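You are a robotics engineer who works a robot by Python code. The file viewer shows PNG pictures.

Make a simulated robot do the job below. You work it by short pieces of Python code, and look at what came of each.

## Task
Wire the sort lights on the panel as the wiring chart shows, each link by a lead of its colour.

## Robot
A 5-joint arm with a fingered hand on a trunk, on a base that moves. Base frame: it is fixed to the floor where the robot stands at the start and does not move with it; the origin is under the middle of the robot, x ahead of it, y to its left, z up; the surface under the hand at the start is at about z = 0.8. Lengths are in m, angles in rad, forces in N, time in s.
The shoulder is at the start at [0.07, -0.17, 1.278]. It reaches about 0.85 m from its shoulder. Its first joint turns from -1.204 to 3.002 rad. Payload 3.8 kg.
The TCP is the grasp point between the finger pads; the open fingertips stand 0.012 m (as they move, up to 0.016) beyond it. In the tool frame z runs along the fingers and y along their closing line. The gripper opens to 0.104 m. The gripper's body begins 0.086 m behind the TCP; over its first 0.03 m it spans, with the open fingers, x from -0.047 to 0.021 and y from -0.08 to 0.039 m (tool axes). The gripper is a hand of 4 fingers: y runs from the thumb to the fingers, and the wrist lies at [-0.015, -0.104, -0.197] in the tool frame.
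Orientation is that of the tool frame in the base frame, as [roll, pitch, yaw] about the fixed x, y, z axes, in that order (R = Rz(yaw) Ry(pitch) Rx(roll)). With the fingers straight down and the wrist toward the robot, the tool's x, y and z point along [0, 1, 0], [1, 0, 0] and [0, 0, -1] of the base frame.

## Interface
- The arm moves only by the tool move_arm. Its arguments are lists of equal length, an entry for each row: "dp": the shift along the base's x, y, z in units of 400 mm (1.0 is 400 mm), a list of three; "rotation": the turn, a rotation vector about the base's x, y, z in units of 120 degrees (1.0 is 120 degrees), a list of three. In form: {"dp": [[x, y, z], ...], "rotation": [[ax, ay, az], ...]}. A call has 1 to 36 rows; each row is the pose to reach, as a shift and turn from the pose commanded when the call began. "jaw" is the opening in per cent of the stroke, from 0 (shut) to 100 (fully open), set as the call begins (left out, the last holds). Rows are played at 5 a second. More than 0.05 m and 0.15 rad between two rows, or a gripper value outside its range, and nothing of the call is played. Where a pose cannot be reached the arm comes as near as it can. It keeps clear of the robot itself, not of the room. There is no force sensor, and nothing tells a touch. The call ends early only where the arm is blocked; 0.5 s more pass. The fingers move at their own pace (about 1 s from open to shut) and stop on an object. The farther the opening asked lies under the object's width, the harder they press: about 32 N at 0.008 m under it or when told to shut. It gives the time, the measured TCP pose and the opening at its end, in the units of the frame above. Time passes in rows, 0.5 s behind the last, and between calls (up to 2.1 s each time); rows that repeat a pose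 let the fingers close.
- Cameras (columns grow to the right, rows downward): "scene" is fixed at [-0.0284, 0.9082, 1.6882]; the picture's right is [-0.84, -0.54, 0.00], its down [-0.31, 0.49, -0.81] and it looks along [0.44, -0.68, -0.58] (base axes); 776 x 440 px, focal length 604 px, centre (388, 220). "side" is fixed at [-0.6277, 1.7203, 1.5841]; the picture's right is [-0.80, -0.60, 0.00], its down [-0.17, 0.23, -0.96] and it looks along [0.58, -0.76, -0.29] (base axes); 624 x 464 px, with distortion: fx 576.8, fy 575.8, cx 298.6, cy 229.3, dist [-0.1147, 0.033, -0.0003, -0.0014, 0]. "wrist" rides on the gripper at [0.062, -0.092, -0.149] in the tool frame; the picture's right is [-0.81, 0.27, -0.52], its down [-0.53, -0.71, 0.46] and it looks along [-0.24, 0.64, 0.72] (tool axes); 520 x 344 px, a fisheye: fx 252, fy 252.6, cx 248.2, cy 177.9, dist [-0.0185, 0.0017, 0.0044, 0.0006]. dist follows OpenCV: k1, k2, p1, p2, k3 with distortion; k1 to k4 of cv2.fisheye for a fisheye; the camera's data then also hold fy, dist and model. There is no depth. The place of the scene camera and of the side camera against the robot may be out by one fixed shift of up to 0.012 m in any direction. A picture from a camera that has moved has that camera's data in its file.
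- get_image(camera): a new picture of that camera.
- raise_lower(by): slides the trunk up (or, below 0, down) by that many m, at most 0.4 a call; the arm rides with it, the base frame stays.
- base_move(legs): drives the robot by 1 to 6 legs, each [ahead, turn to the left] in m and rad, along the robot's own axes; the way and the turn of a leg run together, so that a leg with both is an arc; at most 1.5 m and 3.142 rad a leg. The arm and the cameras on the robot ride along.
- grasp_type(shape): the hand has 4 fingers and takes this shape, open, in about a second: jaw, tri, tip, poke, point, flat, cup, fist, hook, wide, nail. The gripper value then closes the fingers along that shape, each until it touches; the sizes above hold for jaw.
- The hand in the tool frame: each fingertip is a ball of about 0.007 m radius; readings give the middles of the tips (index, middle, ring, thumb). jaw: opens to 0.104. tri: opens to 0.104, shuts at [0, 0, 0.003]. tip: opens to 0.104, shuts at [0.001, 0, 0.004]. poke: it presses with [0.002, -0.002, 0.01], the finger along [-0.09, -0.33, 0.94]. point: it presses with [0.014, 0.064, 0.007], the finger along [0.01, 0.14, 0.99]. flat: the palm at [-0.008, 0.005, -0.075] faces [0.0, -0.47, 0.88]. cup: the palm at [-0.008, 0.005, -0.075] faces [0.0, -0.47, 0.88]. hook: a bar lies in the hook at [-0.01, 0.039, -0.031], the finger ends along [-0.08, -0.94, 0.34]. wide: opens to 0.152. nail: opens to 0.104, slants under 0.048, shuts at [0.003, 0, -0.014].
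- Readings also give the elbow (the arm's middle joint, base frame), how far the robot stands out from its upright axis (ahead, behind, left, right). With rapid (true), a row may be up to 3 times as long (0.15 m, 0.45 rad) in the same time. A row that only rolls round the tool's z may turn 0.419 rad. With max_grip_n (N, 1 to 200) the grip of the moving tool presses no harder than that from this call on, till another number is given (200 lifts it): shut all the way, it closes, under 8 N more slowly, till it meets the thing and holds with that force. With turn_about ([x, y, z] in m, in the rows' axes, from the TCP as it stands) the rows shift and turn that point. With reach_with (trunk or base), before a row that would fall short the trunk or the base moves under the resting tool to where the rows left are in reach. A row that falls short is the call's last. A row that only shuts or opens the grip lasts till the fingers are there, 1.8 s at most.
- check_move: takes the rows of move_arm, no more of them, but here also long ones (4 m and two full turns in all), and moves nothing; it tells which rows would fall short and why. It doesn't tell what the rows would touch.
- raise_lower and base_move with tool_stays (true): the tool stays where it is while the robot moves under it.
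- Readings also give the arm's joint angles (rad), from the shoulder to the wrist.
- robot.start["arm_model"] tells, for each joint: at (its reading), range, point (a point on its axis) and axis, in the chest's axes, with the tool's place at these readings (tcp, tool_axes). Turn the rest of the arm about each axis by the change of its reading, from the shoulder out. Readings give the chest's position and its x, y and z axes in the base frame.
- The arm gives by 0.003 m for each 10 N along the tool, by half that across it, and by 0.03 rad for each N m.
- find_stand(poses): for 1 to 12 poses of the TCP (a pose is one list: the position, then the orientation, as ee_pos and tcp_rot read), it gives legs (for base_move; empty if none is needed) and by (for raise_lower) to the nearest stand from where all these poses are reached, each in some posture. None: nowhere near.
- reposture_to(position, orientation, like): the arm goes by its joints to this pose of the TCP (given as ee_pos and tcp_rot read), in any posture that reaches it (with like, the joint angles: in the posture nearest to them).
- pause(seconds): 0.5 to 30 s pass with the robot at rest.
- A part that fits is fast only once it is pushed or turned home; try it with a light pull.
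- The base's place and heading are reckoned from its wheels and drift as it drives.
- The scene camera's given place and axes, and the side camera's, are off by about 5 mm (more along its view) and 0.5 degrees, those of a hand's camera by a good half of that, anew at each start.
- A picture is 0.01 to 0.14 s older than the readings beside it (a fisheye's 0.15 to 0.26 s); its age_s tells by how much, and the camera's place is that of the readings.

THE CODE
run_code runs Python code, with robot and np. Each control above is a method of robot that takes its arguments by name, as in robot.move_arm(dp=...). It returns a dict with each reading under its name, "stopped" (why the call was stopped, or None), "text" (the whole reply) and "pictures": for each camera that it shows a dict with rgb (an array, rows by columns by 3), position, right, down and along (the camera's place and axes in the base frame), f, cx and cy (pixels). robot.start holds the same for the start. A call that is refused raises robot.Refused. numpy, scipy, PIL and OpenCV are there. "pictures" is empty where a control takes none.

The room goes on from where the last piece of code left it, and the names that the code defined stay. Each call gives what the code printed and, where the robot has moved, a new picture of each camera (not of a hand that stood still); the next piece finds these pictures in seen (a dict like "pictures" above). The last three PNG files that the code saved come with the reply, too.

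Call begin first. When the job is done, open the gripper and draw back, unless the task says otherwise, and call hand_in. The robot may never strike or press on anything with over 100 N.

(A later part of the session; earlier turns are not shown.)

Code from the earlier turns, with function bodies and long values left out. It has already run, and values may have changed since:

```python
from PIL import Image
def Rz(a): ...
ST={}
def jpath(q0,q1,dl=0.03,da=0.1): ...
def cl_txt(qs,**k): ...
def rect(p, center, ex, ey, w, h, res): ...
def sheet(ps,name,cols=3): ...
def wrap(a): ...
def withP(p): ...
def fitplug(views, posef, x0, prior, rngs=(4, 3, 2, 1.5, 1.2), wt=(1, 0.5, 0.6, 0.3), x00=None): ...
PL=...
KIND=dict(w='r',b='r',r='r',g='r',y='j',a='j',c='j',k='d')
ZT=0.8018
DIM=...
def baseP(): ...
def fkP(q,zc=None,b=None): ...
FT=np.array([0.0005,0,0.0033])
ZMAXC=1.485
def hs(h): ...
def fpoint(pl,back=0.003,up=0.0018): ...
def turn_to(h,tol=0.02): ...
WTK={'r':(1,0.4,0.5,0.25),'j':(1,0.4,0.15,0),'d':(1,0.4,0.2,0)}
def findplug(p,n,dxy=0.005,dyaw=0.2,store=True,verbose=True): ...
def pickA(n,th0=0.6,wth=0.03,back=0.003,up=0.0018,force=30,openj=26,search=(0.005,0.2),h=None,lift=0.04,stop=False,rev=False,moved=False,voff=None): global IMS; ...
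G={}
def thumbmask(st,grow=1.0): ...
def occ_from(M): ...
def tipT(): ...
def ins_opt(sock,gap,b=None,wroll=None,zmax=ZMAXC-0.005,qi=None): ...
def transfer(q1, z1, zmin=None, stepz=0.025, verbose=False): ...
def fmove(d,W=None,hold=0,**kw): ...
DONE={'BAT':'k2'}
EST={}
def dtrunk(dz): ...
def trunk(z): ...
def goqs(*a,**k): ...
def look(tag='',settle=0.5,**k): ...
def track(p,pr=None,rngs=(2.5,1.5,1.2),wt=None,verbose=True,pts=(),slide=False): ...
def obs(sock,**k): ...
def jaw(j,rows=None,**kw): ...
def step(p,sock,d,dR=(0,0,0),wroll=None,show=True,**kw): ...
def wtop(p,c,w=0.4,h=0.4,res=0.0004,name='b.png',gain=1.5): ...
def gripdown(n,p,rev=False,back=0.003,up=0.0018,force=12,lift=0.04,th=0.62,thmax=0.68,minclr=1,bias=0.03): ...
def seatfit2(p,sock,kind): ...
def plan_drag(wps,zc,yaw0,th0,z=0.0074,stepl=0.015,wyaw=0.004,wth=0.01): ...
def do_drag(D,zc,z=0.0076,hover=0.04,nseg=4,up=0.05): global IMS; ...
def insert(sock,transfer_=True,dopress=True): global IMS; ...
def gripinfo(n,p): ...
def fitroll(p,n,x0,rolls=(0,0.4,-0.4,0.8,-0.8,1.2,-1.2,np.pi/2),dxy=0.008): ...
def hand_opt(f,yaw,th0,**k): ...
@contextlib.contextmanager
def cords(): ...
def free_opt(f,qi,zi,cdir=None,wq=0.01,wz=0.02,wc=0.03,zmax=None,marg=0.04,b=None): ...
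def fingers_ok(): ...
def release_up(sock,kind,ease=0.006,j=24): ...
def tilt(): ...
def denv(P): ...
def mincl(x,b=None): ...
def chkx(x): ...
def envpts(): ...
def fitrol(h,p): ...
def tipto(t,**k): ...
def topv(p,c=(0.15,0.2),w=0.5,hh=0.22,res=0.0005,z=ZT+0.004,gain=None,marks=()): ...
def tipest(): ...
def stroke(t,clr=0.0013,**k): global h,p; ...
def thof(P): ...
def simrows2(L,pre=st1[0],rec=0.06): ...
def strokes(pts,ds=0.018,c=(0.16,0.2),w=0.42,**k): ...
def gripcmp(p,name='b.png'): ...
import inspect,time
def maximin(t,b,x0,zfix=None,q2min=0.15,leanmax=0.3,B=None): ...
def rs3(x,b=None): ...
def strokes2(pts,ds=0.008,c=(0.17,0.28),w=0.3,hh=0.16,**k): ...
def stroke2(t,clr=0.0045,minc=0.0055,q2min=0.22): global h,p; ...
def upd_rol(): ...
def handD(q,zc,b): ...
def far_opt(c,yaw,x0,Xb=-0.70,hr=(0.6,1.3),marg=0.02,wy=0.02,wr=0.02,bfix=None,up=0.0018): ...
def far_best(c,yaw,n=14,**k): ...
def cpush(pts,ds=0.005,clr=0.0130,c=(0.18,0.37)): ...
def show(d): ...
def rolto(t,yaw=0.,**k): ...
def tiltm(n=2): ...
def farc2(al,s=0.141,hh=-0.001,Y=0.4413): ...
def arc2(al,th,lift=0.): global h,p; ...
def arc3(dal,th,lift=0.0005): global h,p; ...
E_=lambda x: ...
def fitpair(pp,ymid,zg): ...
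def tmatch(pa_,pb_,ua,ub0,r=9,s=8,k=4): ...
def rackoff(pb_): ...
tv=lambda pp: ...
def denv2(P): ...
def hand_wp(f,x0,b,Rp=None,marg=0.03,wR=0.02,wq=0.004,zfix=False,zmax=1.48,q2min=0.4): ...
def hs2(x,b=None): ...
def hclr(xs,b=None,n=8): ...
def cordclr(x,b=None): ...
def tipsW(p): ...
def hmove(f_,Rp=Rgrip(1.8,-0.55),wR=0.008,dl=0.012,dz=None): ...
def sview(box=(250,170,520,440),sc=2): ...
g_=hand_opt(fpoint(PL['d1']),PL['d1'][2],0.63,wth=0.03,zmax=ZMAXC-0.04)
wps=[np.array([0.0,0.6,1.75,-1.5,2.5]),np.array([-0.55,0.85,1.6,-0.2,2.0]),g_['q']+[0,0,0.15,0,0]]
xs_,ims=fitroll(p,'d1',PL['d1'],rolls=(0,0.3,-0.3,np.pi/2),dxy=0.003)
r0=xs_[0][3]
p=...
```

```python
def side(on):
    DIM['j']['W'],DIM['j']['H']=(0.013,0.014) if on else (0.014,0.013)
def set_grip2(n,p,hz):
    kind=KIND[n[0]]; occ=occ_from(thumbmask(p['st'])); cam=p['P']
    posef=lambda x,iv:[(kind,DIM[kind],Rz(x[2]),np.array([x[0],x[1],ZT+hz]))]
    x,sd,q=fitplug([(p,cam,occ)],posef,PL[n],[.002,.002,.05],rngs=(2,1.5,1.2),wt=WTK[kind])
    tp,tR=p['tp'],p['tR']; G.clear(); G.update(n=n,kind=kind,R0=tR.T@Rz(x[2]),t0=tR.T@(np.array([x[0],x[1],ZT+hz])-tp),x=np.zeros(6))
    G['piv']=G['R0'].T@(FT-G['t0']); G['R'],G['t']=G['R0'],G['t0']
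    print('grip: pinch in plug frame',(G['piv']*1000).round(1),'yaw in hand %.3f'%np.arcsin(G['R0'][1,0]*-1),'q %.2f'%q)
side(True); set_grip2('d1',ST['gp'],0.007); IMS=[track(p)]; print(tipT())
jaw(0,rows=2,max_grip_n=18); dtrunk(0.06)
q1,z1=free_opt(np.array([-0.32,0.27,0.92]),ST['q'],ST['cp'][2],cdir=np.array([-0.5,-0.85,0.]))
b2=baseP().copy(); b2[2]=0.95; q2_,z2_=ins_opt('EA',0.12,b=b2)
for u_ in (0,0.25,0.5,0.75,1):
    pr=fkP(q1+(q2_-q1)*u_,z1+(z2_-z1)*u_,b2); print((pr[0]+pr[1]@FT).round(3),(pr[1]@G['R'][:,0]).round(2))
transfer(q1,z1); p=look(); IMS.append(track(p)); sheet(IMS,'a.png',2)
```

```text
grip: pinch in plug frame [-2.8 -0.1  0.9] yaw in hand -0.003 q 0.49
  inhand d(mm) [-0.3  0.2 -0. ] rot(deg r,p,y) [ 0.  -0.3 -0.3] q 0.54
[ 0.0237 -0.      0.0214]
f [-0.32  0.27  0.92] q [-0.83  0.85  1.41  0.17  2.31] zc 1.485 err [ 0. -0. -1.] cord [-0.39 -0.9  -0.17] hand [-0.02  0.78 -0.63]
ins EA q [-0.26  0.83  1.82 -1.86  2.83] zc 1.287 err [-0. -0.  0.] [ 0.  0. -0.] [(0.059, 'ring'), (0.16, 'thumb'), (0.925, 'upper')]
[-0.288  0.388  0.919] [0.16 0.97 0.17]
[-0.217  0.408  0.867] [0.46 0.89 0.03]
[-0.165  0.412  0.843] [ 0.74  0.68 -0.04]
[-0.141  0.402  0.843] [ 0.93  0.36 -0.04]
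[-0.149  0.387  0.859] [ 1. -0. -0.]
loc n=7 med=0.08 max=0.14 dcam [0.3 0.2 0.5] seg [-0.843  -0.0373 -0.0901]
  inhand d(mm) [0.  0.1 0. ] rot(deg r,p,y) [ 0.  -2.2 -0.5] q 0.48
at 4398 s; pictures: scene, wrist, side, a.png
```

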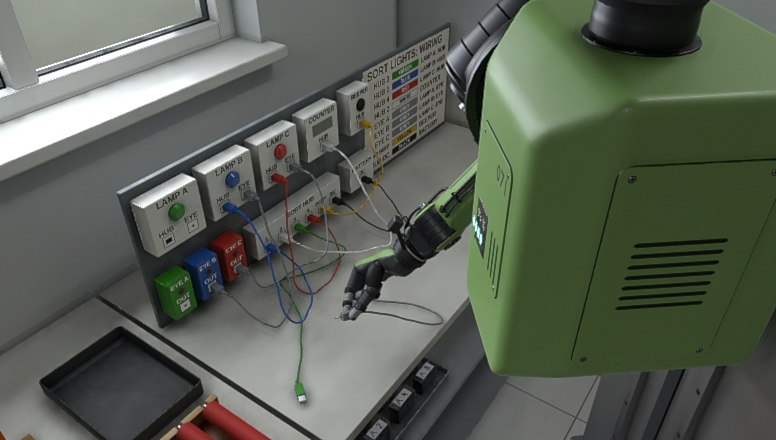

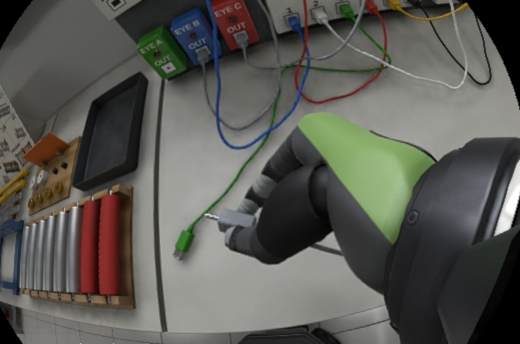

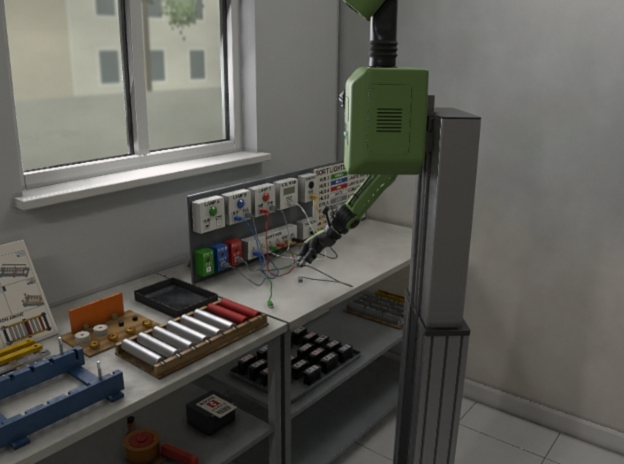

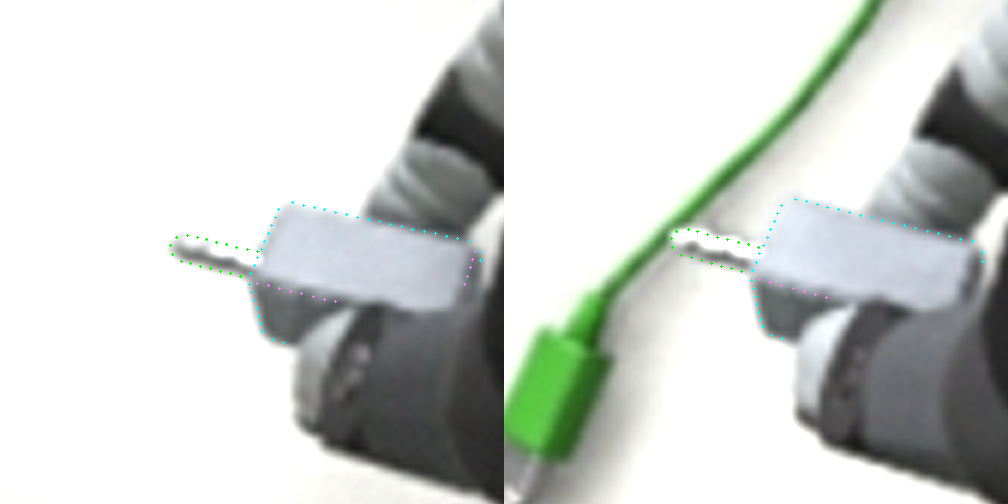

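```python
turn_to(0.83); EST.clear(); turn_to(0.96); EST.clear(); p=look(); print(baseP())
q1,z1=free_opt(np.array([-0.23,0.40,0.905]),ST['q'],ST['cp'][2],cdir=np.array([-0.8,-0.6,0.])); transfer(q1,z1); p=look(); ims=[sview((150,200,480,440))]
q1,z1=ins_opt('EA',0.08); transfer(q1,z1); IMS=[]; p=obs('EA'); ims.append(sview((150,200,480,440)))
Image.fromarray(np.hstack(ims)).save('b.png'); sheet(IMS,'a.png',1)
```

```text
loc n=5 med=0.04 max=0.09 dcam [ 1.1  0.5 -0.3] seg [-0.8411 -0.0382 -0.0876]
[-0.7812  0.4558  0.9627]
f [-0.23  0.4   0.9 ] q [-0.72  0.79  1.5  -0.33  2.82] zc 1.485 err [-0. -0. -0.] cord [-0.74 -0.66 -0.13] hand [ 0.19  0.76 -0.62]
loc n=4 med=0.05 max=0.08 dcam [-1.1 -0.5 -0.2] seg [-0.8417 -0.0382 -0.0879]
ins EA q [-0.16  0.8   1.61 -1.72  2.75] zc 1.313 err [-0. -0. -0.] [ 0.  0. -0.] [(0.06, 'ring'), (0.119, 'thumb'), (0.95, 'upper')]
  inhand d(mm) [ 0.1  0.4 -0.1] rot(deg r,p,y) [-0.3 -0.4 -0.2] q 0.32
tip(x,y,z) [-80.84  -0.63   0.79]  roll,pitch,yaw [-0.1  1.5  0.6] n 8
at 4420 s; pictures: scene, wrist, side, b.png, a.png
```

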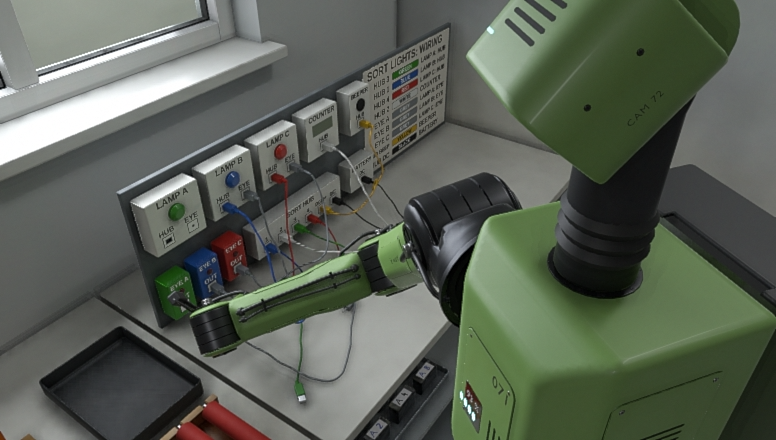

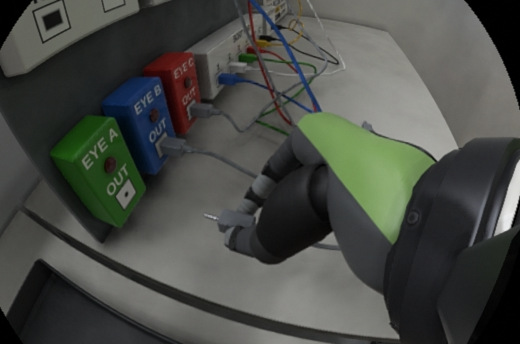

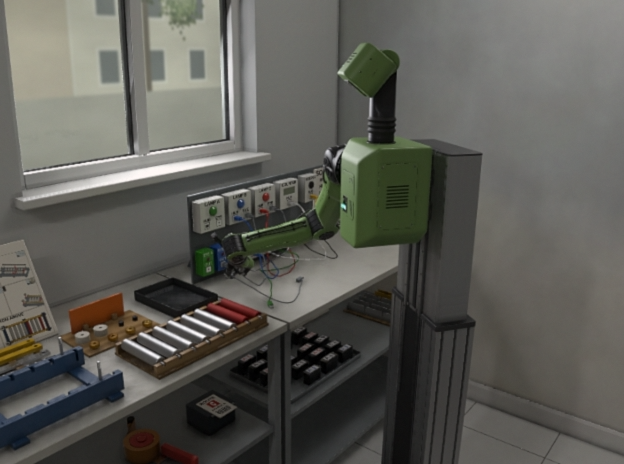

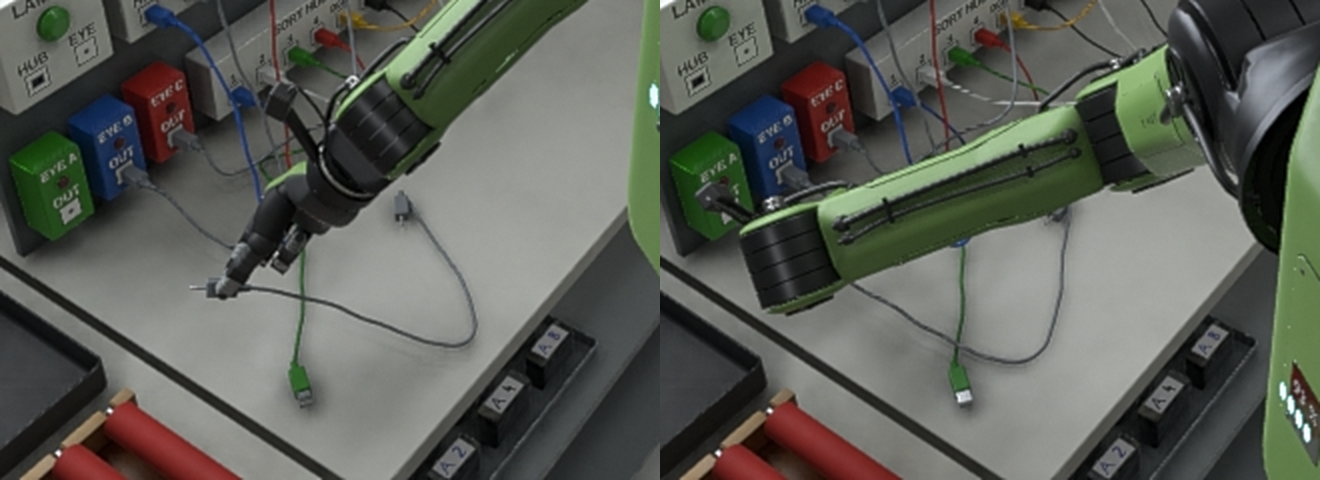

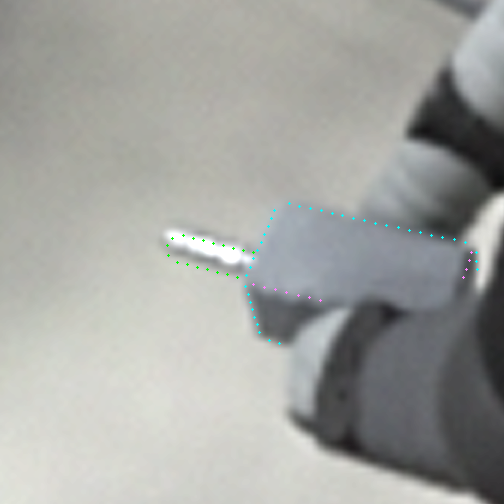

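```python
p=insert('EA',dopress=False)
```

```text
ins EA q [-0.04  0.84  1.46 -1.65  2.68] zc 1.293 err [ 0.  0. -0.] [-0. -0. -0.] [(0.059, 'ring'), (0.068, 'thumb'), (0.969, 'upper')]
  inhand d(mm) [-0.   0.4 -0.1] rot(deg r,p,y) [-0.2 -0.2 -0.5] q 0.29
tip(x,y,z) [-29.4   -1.4   -0.01]  roll,pitch,yaw [ 0.2  0.4 -0.7] n 5
  move [17.4  1.4  0. ] dz -11.3 left deg [0. 0. 0.]
  inhand d(mm) [ 0.3  0.4 -0. ] rot(deg r,p,y) [-0.1 -0.8 -0.6] q 0.24
tip(x,y,z) [-10.89  -0.09  -0.56]  roll,pitch,yaw [ 0.  -0.3  0.2] n 5
  move [6.9 0.1 0.6] dz 0.0 left deg [0.2 0.  0. ]
  inhand d(mm) [ 0.5  0.3 -0. ] rot(deg r,p,y) [-0.  -0.5 -0.5] q 0.31
tip(x,y,z) [-4.86 -0.08 -0.03]  roll,pitch,yaw [0.2 0.1 0.3] n 4
  move [3.4 0.1 0. ] dz 0.0 left deg [0.6 0.  0. ]
  inhand d(mm) [ 0.2  0.3 -0.1] rot(deg r,p,y) [-0.2 -0.1 -0.7] q 0.22
tip(x,y,z) [-0.92  1.25  0.13]  roll,pitch,yaw [ 0.7  0.2 -0.3] n 4
  move [-0.6 -1.3 -0.1] dz 0.0 left deg [0.6 0.  0. ]
  inhand d(mm) [ 0.1  0.4 -0.1] rot(deg r,p,y) [-0.2  0.  -0.6] q 0.20
tip(x,y,z) [-1.16 -0.37  0.  ]  roll,pitch,yaw [ 0.5  0.2 -0.1] n 4
hand th 0.63 q [ 0.04  0.85  1.36 -1.6   2.62]
cmd 1.3 n 3 lag [-0.2 -0.2  0.3] | inhand [-0.   0.1 -0. ] [ 0.1  1.  -0.8] q 0.24 | tip(x,y,z) [ 1.09 -0.87 -0.17]  roll,pitch,yaw [ 0.6  1.2 -0.9]
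cmd 3.8 n 3 lag [-0.7  0.2 -0.2] | inhand [-0.2  0.1 -0. ] [-0.1  1.1 -1. ] q 0.22 | tip(x,y,z) [ 2.75 -0.79 -0.41]  roll,pitch,yaw [ 0.6  1.4 -1.1]
cmd 6.3 n 3 lag [-0.3 -0.4  0.3] | inhand [ 1.6 -0.2  0. ] [-0.1  1.1  1.4] q 0.21 | tip(x,y,z) [ 6.76 -0.29 -0.1 ]  roll,pitch,yaw [0.6 1.5 1.3]
entered True
at 4435 s; pictures: scene, wrist, side, a.png
```

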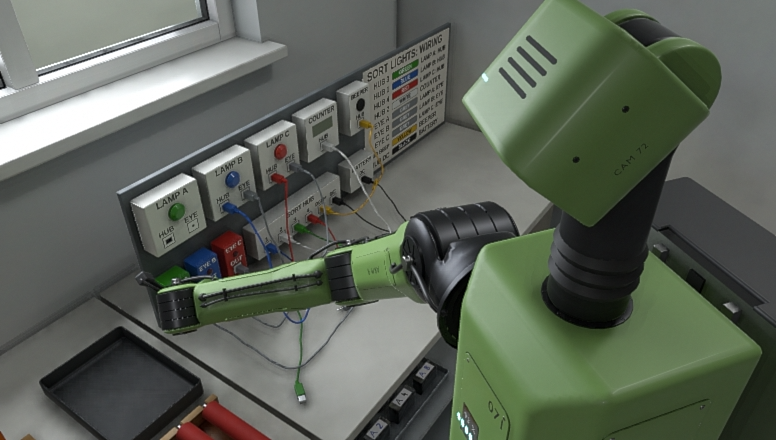

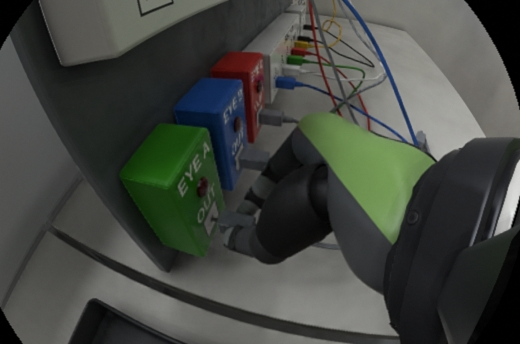

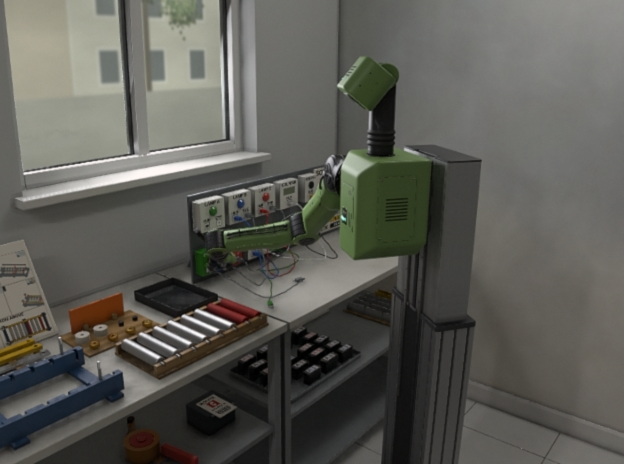

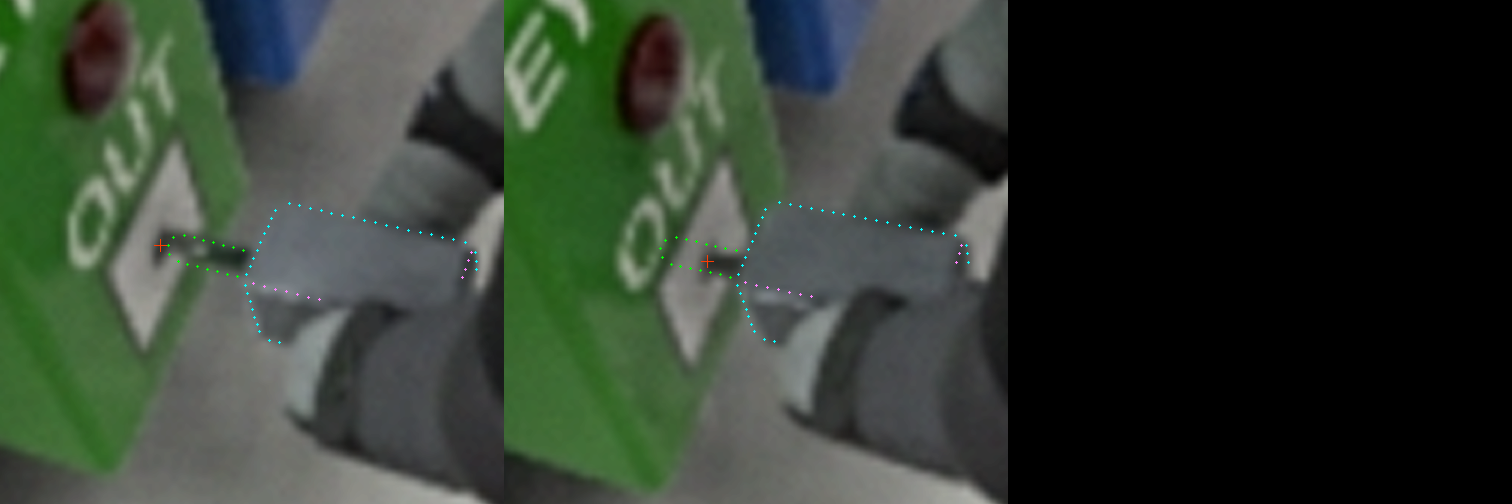

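```python
jaw(0,rows=3,max_grip_n=29); IMS=[]
for i in range(4):
    p=step(p,'EA',[0.003,0,0]); print('    tilt',(tilt()[:2]*1000).round(1))
    if not fingers_ok(): print('fingers!'); break
sheet(IMS,'a.png',2)
```

```text
cmd 9.3 n 3 lag [-0.7  0.7 -0. ] | inhand [-0.2  0.3 -0. ] [-0.   0.8  0.3] q 0.26 | tip(x,y,z) [7.23 0.35 0.02]  roll,pitch,yaw [0.8 1.3 0.4]
    tilt [-0.   0.1]
    0.0075 [0.0007, 0.0104, 0.0042] [0.0015, -0.0116, 0.0035]
cmd 12.3 n 1 lag [ 0.  0. -0.] | inhand [-1.2  0.2 -0. ] [-0.1  1.6  0.4] q 0.27 | tip(x,y,z) [ 9.22  0.35 -0.41]  roll,pitch,yaw [0.9 2.1 0.5]
    tilt [-0.5  0.6]
    0.0076 [0.0007, 0.0104, 0.0042] [-0.0002, -0.0113, 0.0036]
cmd 15.3 n 0 lag [ 0.  0. -0.] | inhand [-1.1  0.3 -0. ] [0.1 0.  2. ] q 0.27 | tip(x,y,z) [12.38  1.24  0.42]  roll,pitch,yaw [1.2 0.5 2.1]
    tilt [-0.9  1.1]
    0.0076 [0.0007, 0.0104, 0.0042] [-0.0002, -0.0113, 0.0036]
cmd 18.3 n 0 lag [ 0.  0. -0.] | inhand [ 1.   0.3 -0. ] [-0.   0.1  0. ] q 0.29 | tip(x,y,z) [17.47  0.15  0.34]  roll,pitch,yaw [1.3 0.6 0.1]
    tilt [-0.7  1.1]
    0.0075 [0.0007, 0.0104, 0.0042] [0.0019, -0.0109, 0.003]
at 4441 s; pictures: scene, wrist, side, a.png
```

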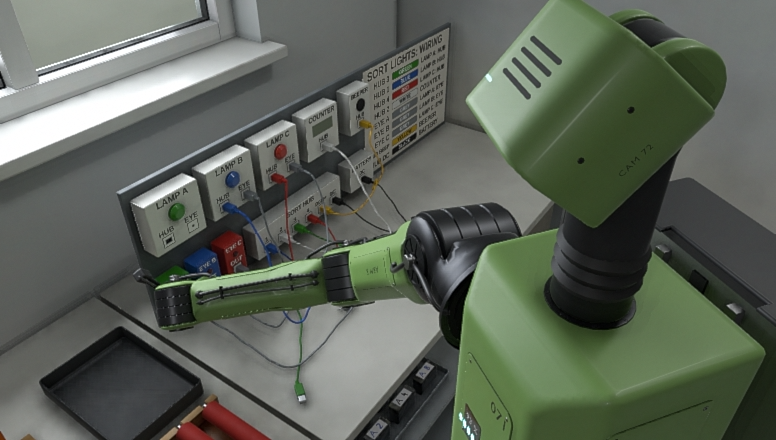

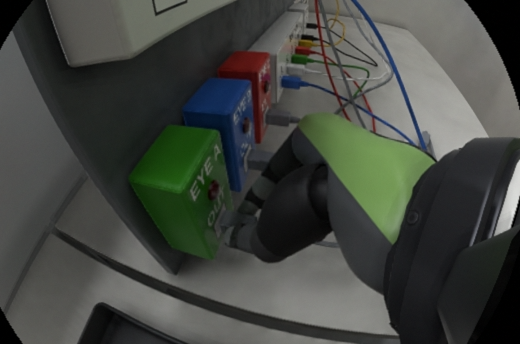

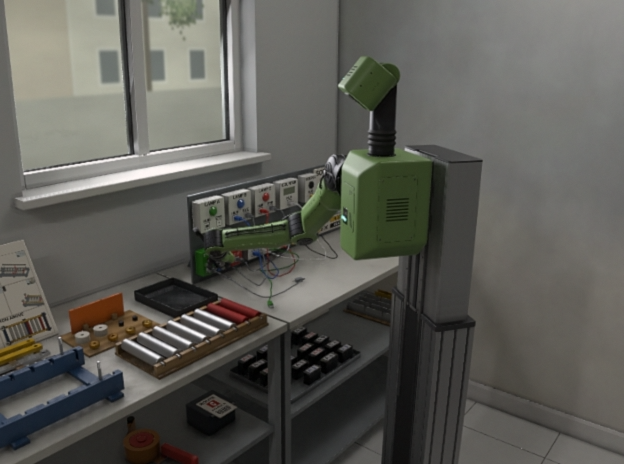

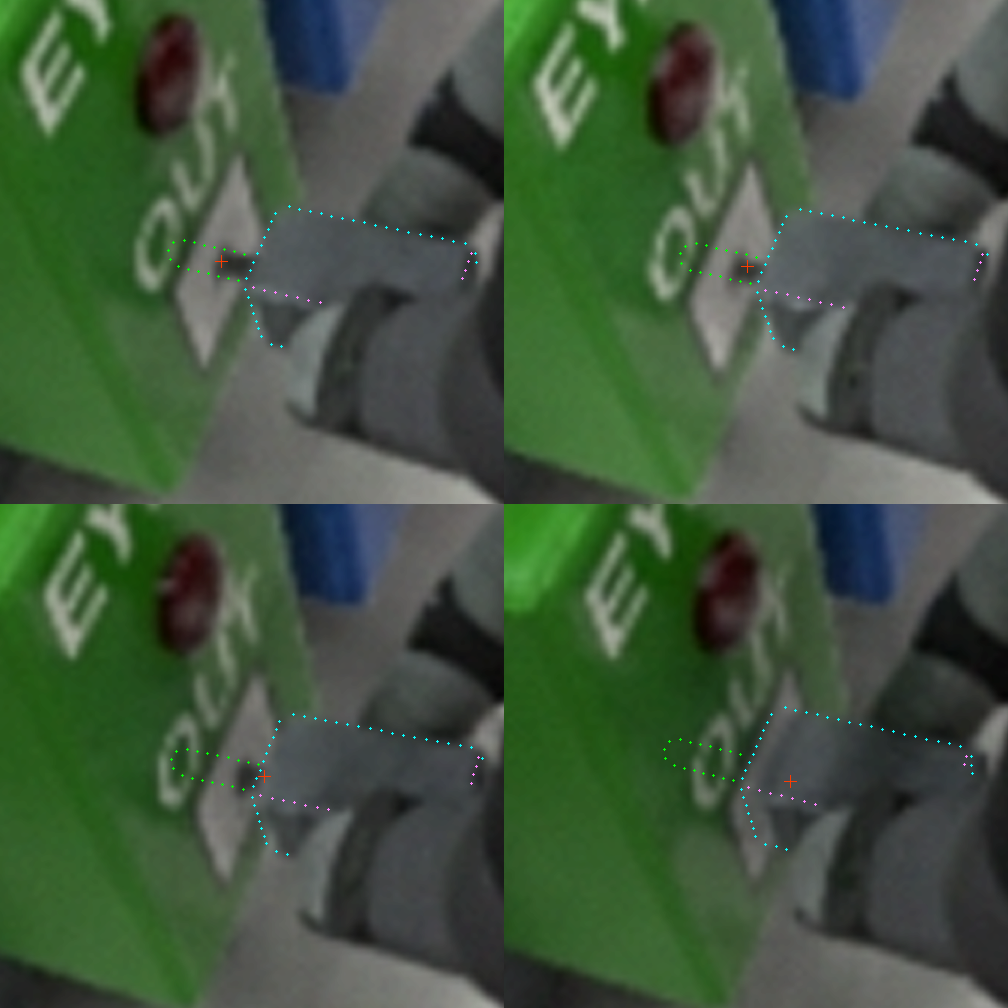

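```python
IMS=[]; p=step(p,'EA',[0.0015,0,0]); print('    tilt',(tilt()[:2]*1000).round(1)); fingers_ok()
p=release_up('EA','j',0.005); sheet(IMS,'a.png',2)
```

```text
cmd 19.8 n 0 lag [ 0.  0. -0.] | inhand [ 0.2  0.3 -0. ] [-0.   0.4 -0. ] q 0.33 | tip(x,y,z) [18.15  0.2   0.17]  roll,pitch,yaw [1.4 0.9 0. ]
    tilt [-0.9  1.4]
    0.0075 [0.0007, 0.0104, 0.0042] [0.0019, -0.0109, 0.003]
loc n=5 med=0.09 max=0.14 dcam [-0.4  0.5  0.7] seg [-0.8431 -0.0384 -0.0898]
seat EA depth 13.5 of 14.0 (gap 0.5) yz [0.1 0. ] rpy [ 5.   0.1 -0. ] q 0.43
th 0.64 q [-0.05  0.87  1.54 -1.74  2.67]
at 4447 s; pictures: scene, wrist, side, a.png
```

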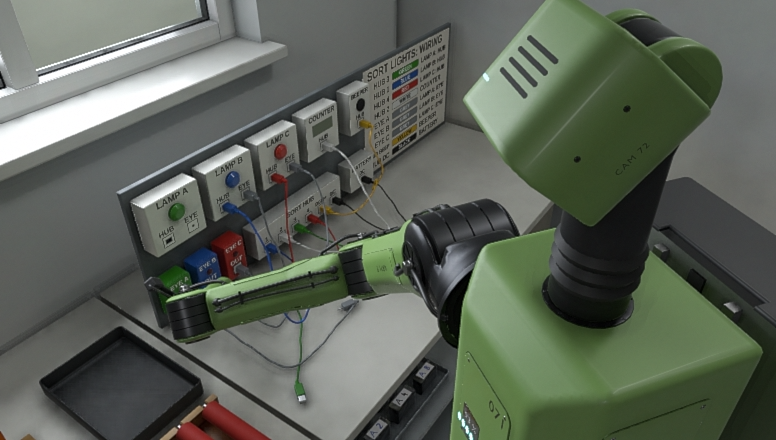

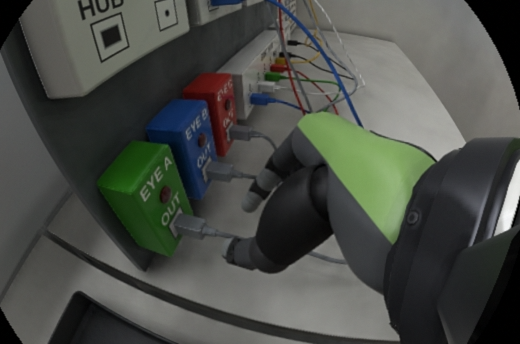

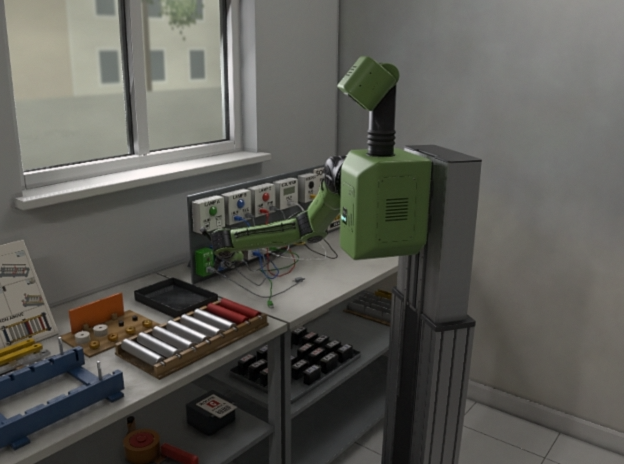

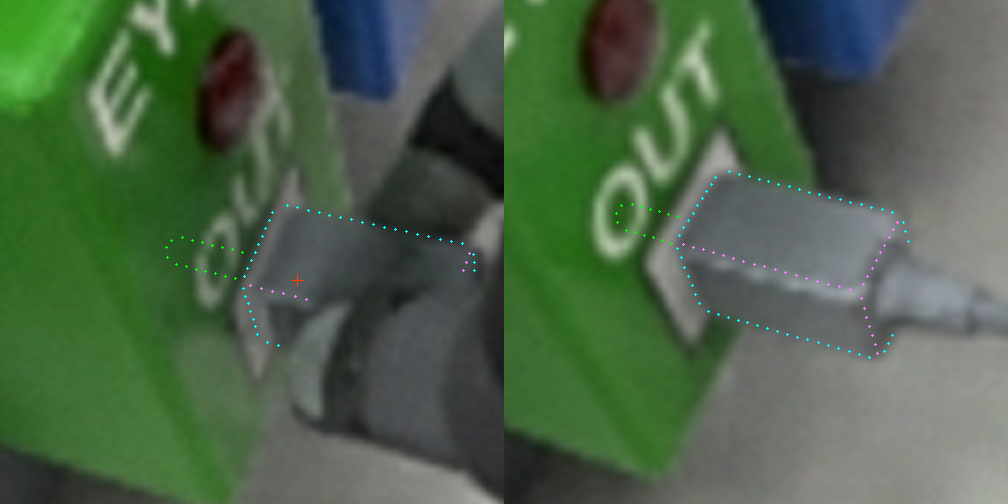

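```python
DONE['EA']='d1'; PL.pop('d1'); side(False)
IMS=seatfit2(p,'EB','j')+seatfit2(p,'EC','j')
fmove([-0.04,0,0.03]); dtrunk(0.1)
x_=free_opt(np.array([-0.30,0.36,0.98]),ST['q'],ST['cp'][2]); transfer(*x_); p=look(); pV1=p
sheet(IMS,'a.png',2); Image.fromarray(p['rgb']).resize((1300,860),Image.LANCZOS).save('b.png'); Image.fromarray(sview((250,240,430,420),5)).save('c.png')
```

```text
seat EB depth 13.3 of 14.0 (gap 0.7) yz [0. 0.] rpy [-4.  -0.3 -0.7] q 0.44
seat EC depth 13.2 of 14.0 (gap 0.8) yz [-0.1  0.1] rpy [ 2.4  0.  -0.2] q 0.51
f [-0.3   0.36  0.98] q [-0.57  0.69  2.12 -1.96  2.95] zc 1.451 err [ 0.  0. -0.] cord [-0.98  0.01  0.18] hand [ 0.45  0.02 -0.89]
loc n=16 med=0.08 max=0.36 dcam [0.  0.  1.2] seg [-0.8432 -0.0384 -0.0898]
at 4458 s; pictures: scene, wrist, side, a.png, b.png, c.png
```

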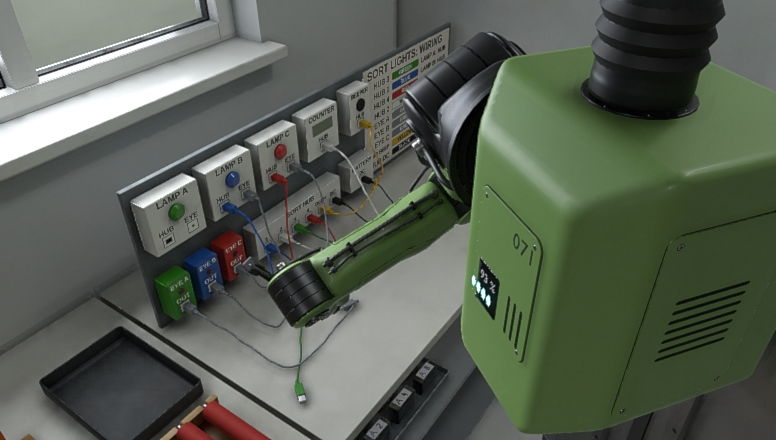

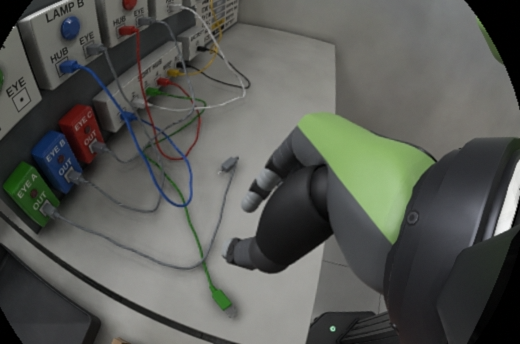

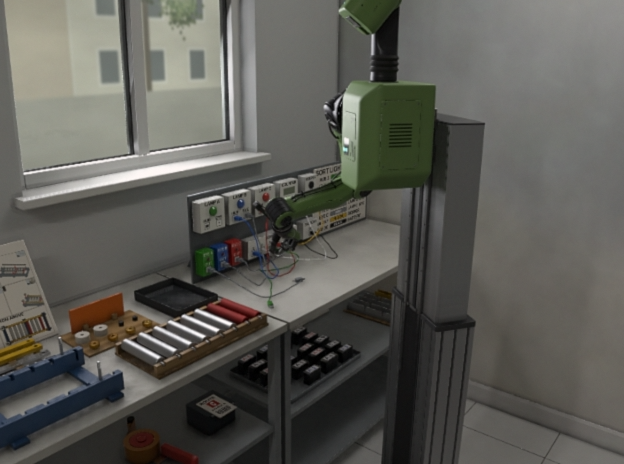

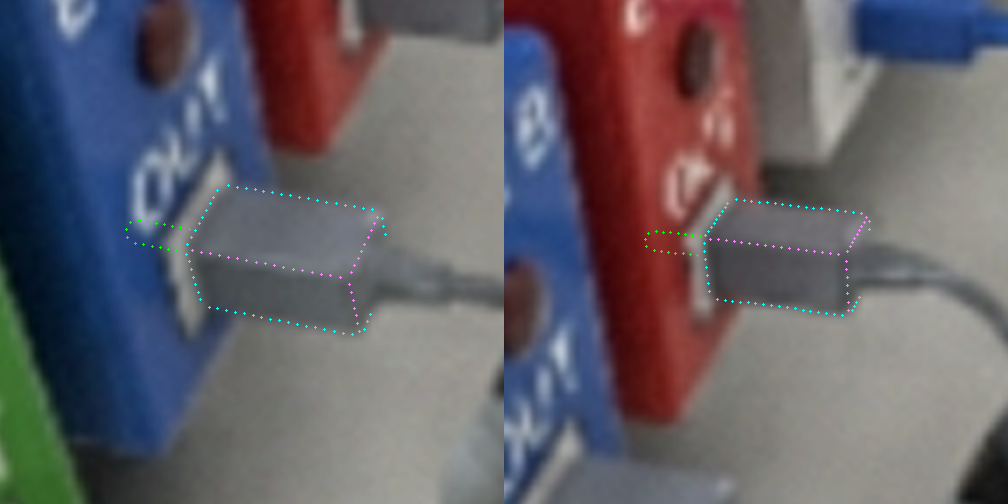

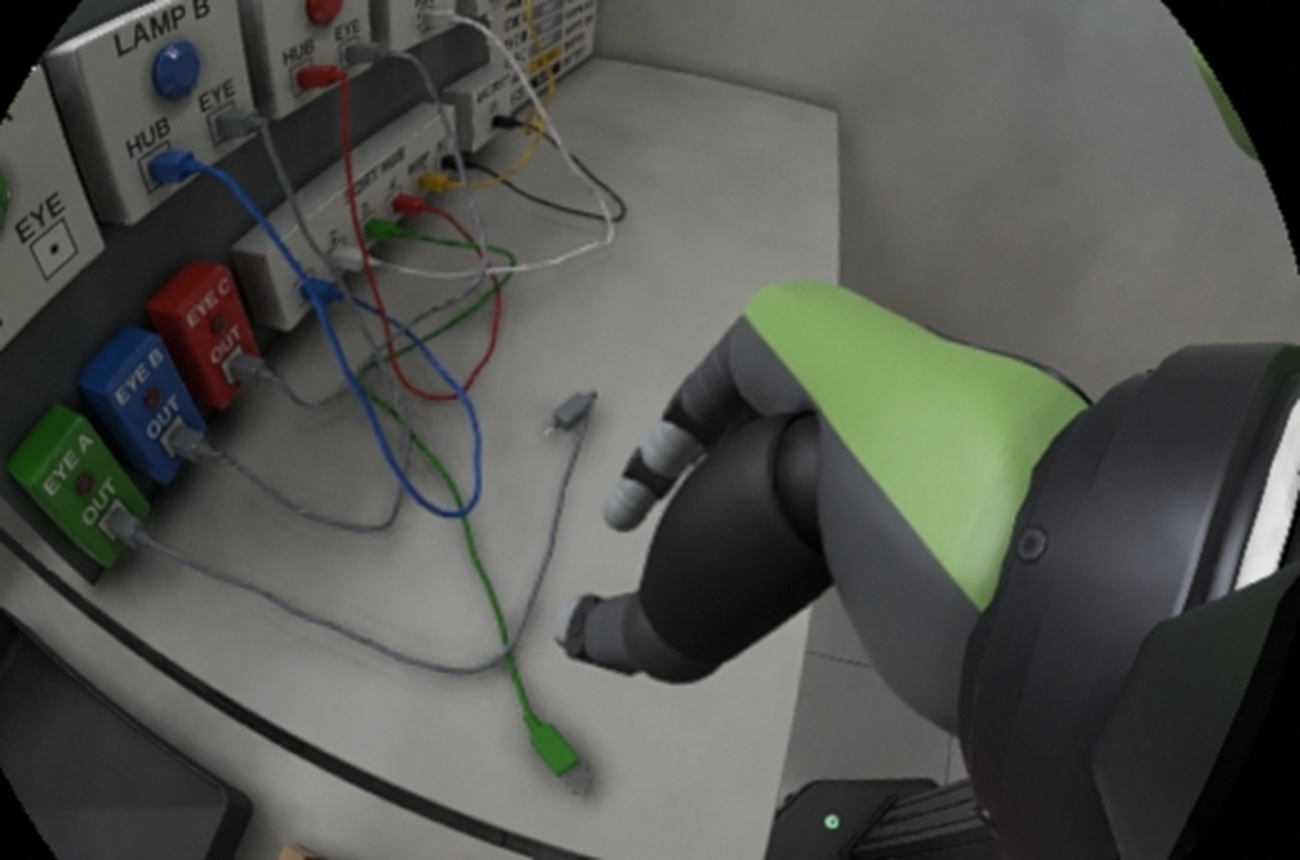

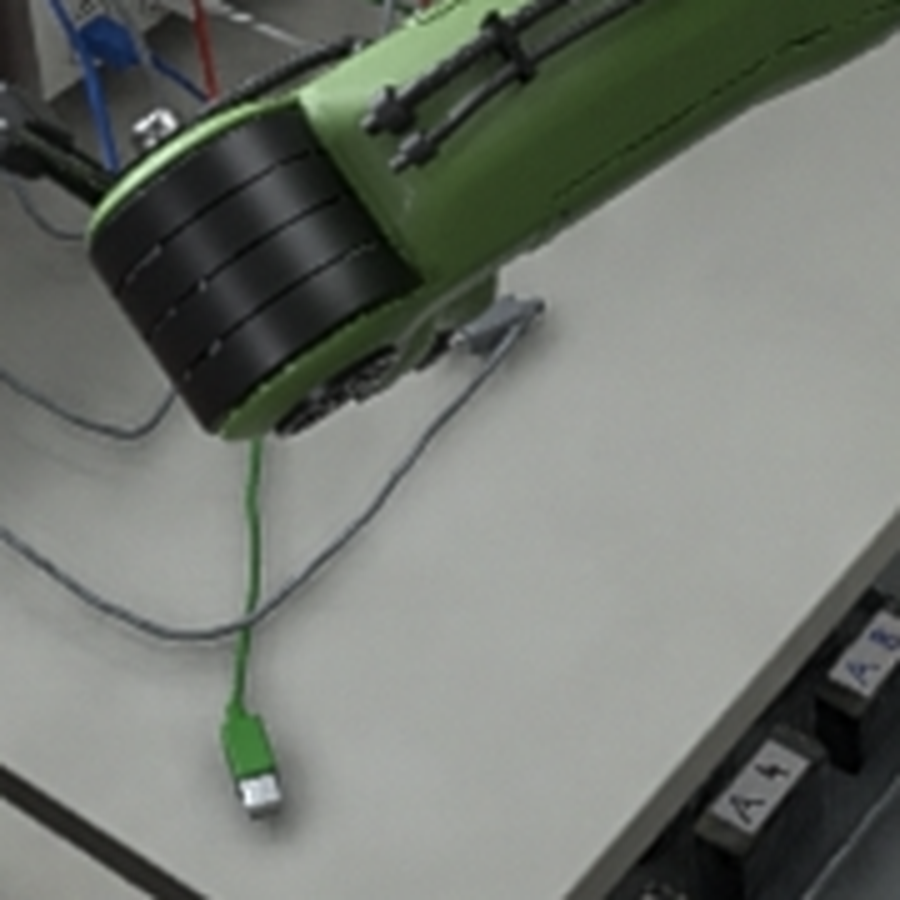

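```python
Image.fromarray(rect(withP(p),[-0.25,0.22,ZT+0.006],[0,-1,0],[-1,0,0],0.3,0.2,0.0003)).save('b.png')
```

```text
at 4458 s; pictures: b.png
```

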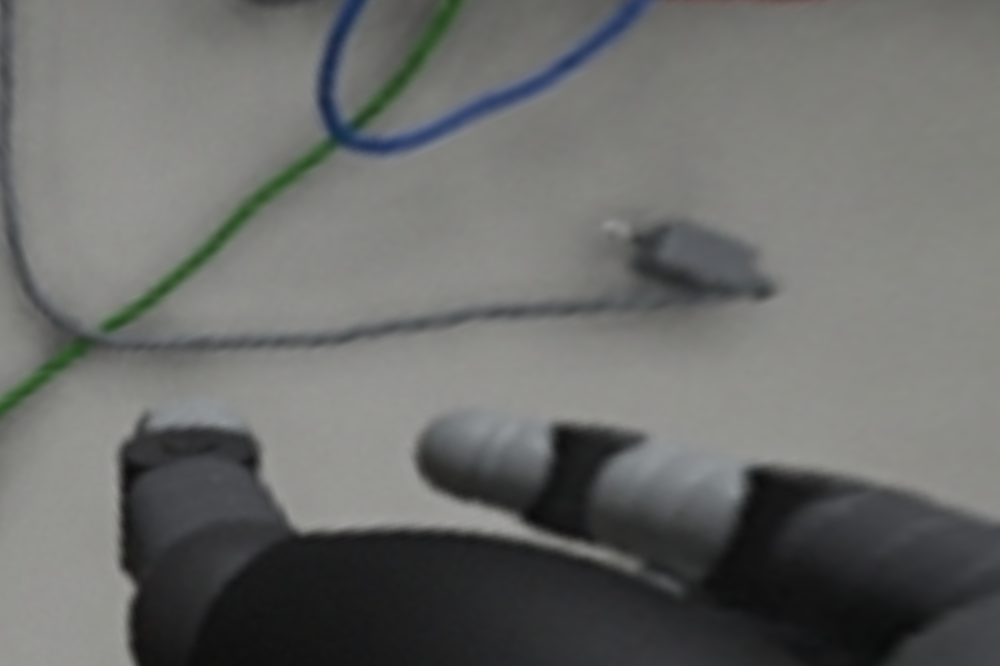

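```python
import inspect
p=look()
PL['d2']=[-0.228,0.159,1.2]
im=findplug(p,'d2',0.008,0.3)
wtop(p,[-0.23,0.25],0.40,0.30,0.0004)
Image.fromarray(p['rgb']).resize((1040,688)).save('c.png')
sheet([im],'a.png',1)
print(PL['d2'],PL['g1'])
```

```text
loc n=16 med=0.08 max=0.37 dcam [0.1 0.1 1.2] seg [-0.8433 -0.0384 -0.0898]
d2 [-0.2284  0.1622  1.1997] moved [-0.4  3.2 -0. ] score 8.9 q 0.50
[np.float64(-0.22836056172174204), np.float64(0.1622096593142382), np.float64(1.1997273393835637)] [-0.294, 0.388, 2.556]
at 4459 s; pictures: scene, wrist, side, b.png, c.png, a.png
```

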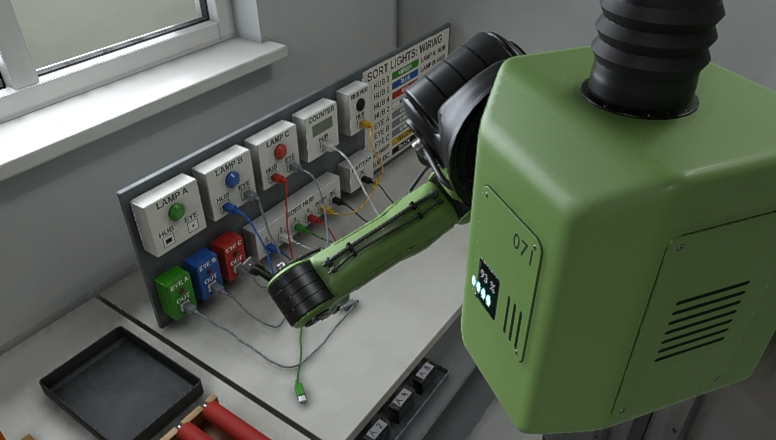

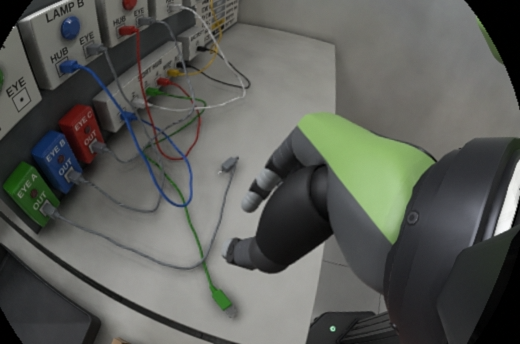

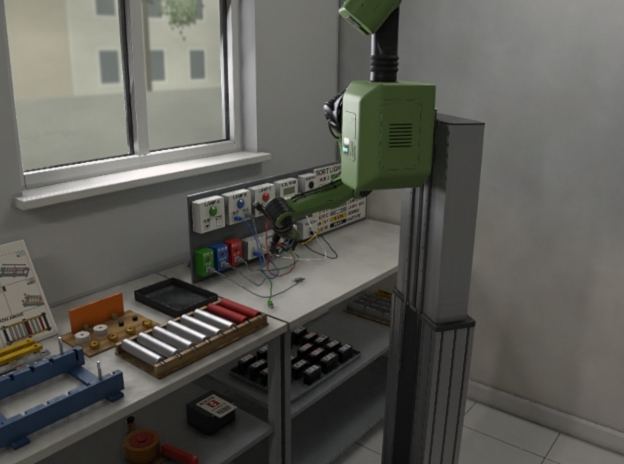

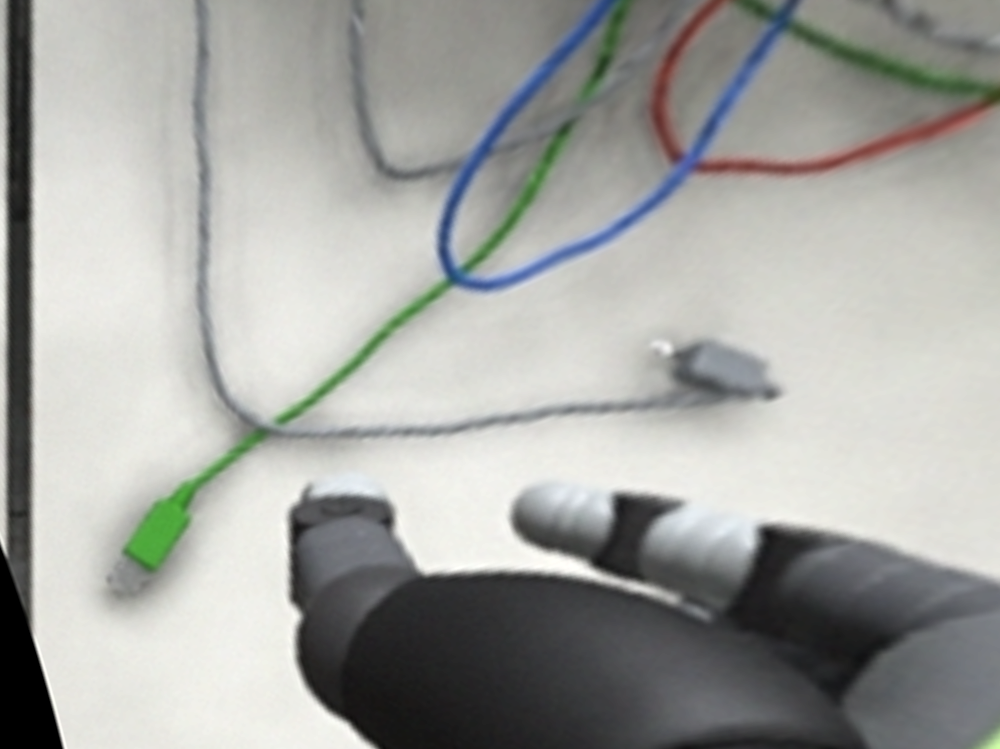

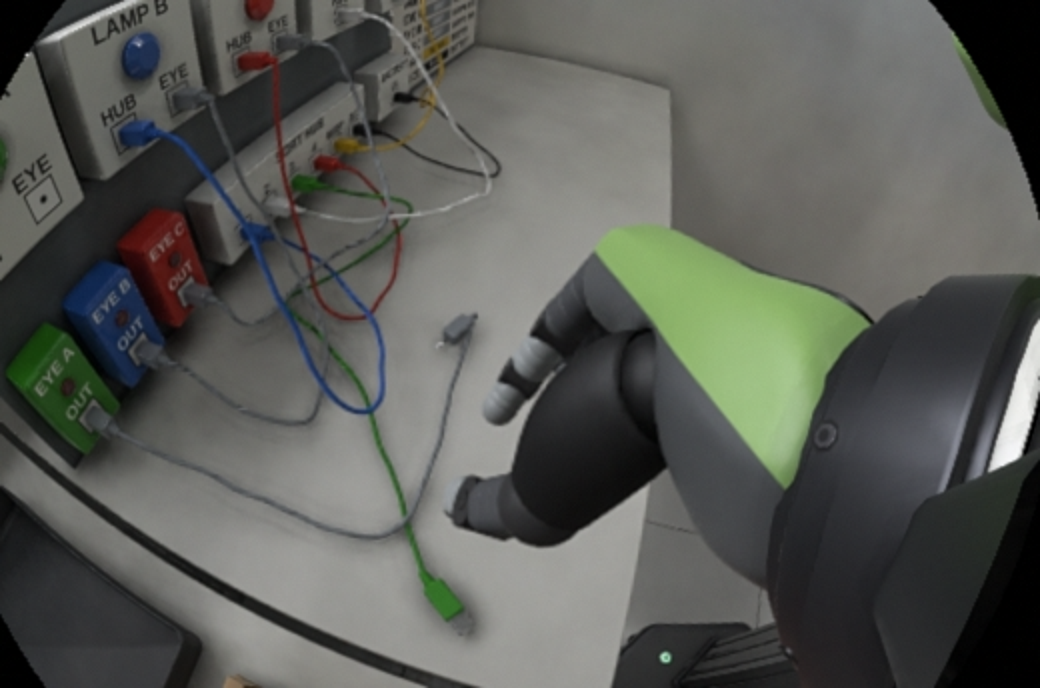

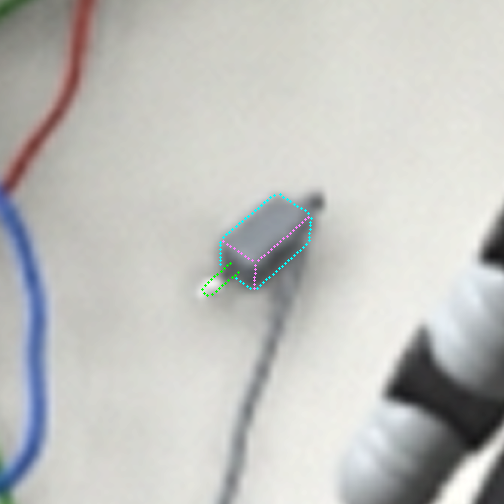

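```python
print(baseP())
for yw in (0,0.3,-0.3):
  for pt in ([-0.226,0.218],[-0.28,0.20],[-0.33,0.18]):
    h=hand_opt([pt[0],pt[1],ZT+0.0075],yw,0.3,wth=0.01,wyaw=0.004,wroll=0.05,zmax=ZMAXC-0.04,thr=(-0.5,0.6)); print(yw,pt,hs(h))
```

```text
[-0.783   0.4559  0.9602]
0 [-0.226, 0.218] q [-0.52  0.68  1.24 -1.08  2.75] zc 1.445 err [-0.  0. -0.] dyaw 0.14 th 0.36 roll -0.00
0 [-0.28, 0.2] q [-0.65  0.65  1.36 -1.13  2.84] zc 1.445 err [-0.  0. -0.] dyaw 0.10 th 0.34 roll -0.00
0 [-0.33, 0.18] q [-0.75  0.62  1.45 -1.17  2.92] zc 1.445 err [-0.  0. -0.] dyaw 0.04 th 0.31 roll -0.00
0.3 [-0.226, 0.218] q [-0.57  0.7   1.25 -0.99  2.62] zc 1.445 err [-0.  0. -0.] dyaw 0.01 th 0.30 roll -0.00
0.3 [-0.28, 0.2] q [-0.81  0.75  1.53 -1.09  2.79] zc 1.414 err [ 0. -0.  0.] dyaw -0.00 th 0.30 roll 0.00
0.3 [-0.33, 0.18] q [-1.01  0.8   1.72 -1.16  2.95] zc 1.385 err [0. 0. 0.] dyaw -0.03 th 0.28 roll 0.00
-0.3 [-0.226, 0.218] q [-0.46  0.65  1.2  -1.17  2.87] zc 1.445 err [-0.  0. -0.] dyaw 0.28 th 0.42 roll -0.00
-0.3 [-0.28, 0.2] q [-0.61  0.63  1.34 -1.2   2.95] zc 1.445 err [-0.  0. -0.] dyaw 0.26 th 0.40 roll -0.00
-0.3 [-0.33, 0.18] q [-0.74  0.62  1.44 -1.19  2.95] zc 1.445 err [-0.  0. -0.] dyaw 0.30 th 0.33 roll -0.00
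at 4459 s; pictures: none, as the robot has not moved
```

```python
Dg=plan_drag([[-0.226,0.218,0.25],[-0.32,0.185,0.2]],1.44,0.25,0.33)
for h in Dg[::2]: print(hs(h))
p=do_drag(Dg,1.44,nseg=3)
sheet(IMS,'a.png',4)
dtrunk(0.04); p=look(); wtop(p,[-0.25,0.22],0.36,0.30,0.0004)
```

```text
q [-0.57  0.7   1.28 -1.03  2.68] zc 1.440 err [-0.  0. -0.] dyaw 0.01 th 0.33 roll -0.00
q [-0.63  0.69  1.34 -1.07  2.74] zc 1.440 err [ 0. -0.  0.] dyaw -0.02 th 0.32 roll 0.00
q [-0.69  0.68  1.39 -1.1   2.79] zc 1.440 err [ 0. -0.  0.] dyaw -0.05 th 0.31 roll 0.00
q [-0.74  0.66  1.44 -1.13  2.85] zc 1.440 err [ 0. -0.  0.] dyaw -0.08 th 0.30 roll 0.00
  path [(0.039, 'tip'), (-0.011, 'tip')] ends (0.154, 'tip') (-0.011, 'tip')
at [-0.2262  0.2184  0.81  ] h 8.2 True
localize: too few 0
at [-0.2531  0.2093  0.8098] h 8.0 False
localize: too few 0
at [-0.2942  0.1948  0.8096] h 7.8 False
localize: too few 0
end [-0.3208  0.185   0.8088]
loc n=5 med=0.03 max=0.06 dcam [0.1 1.  0.7] seg [-0.8433 -0.0382 -0.0897]
at 4476 s; pictures: scene, wrist, side, b.png
```

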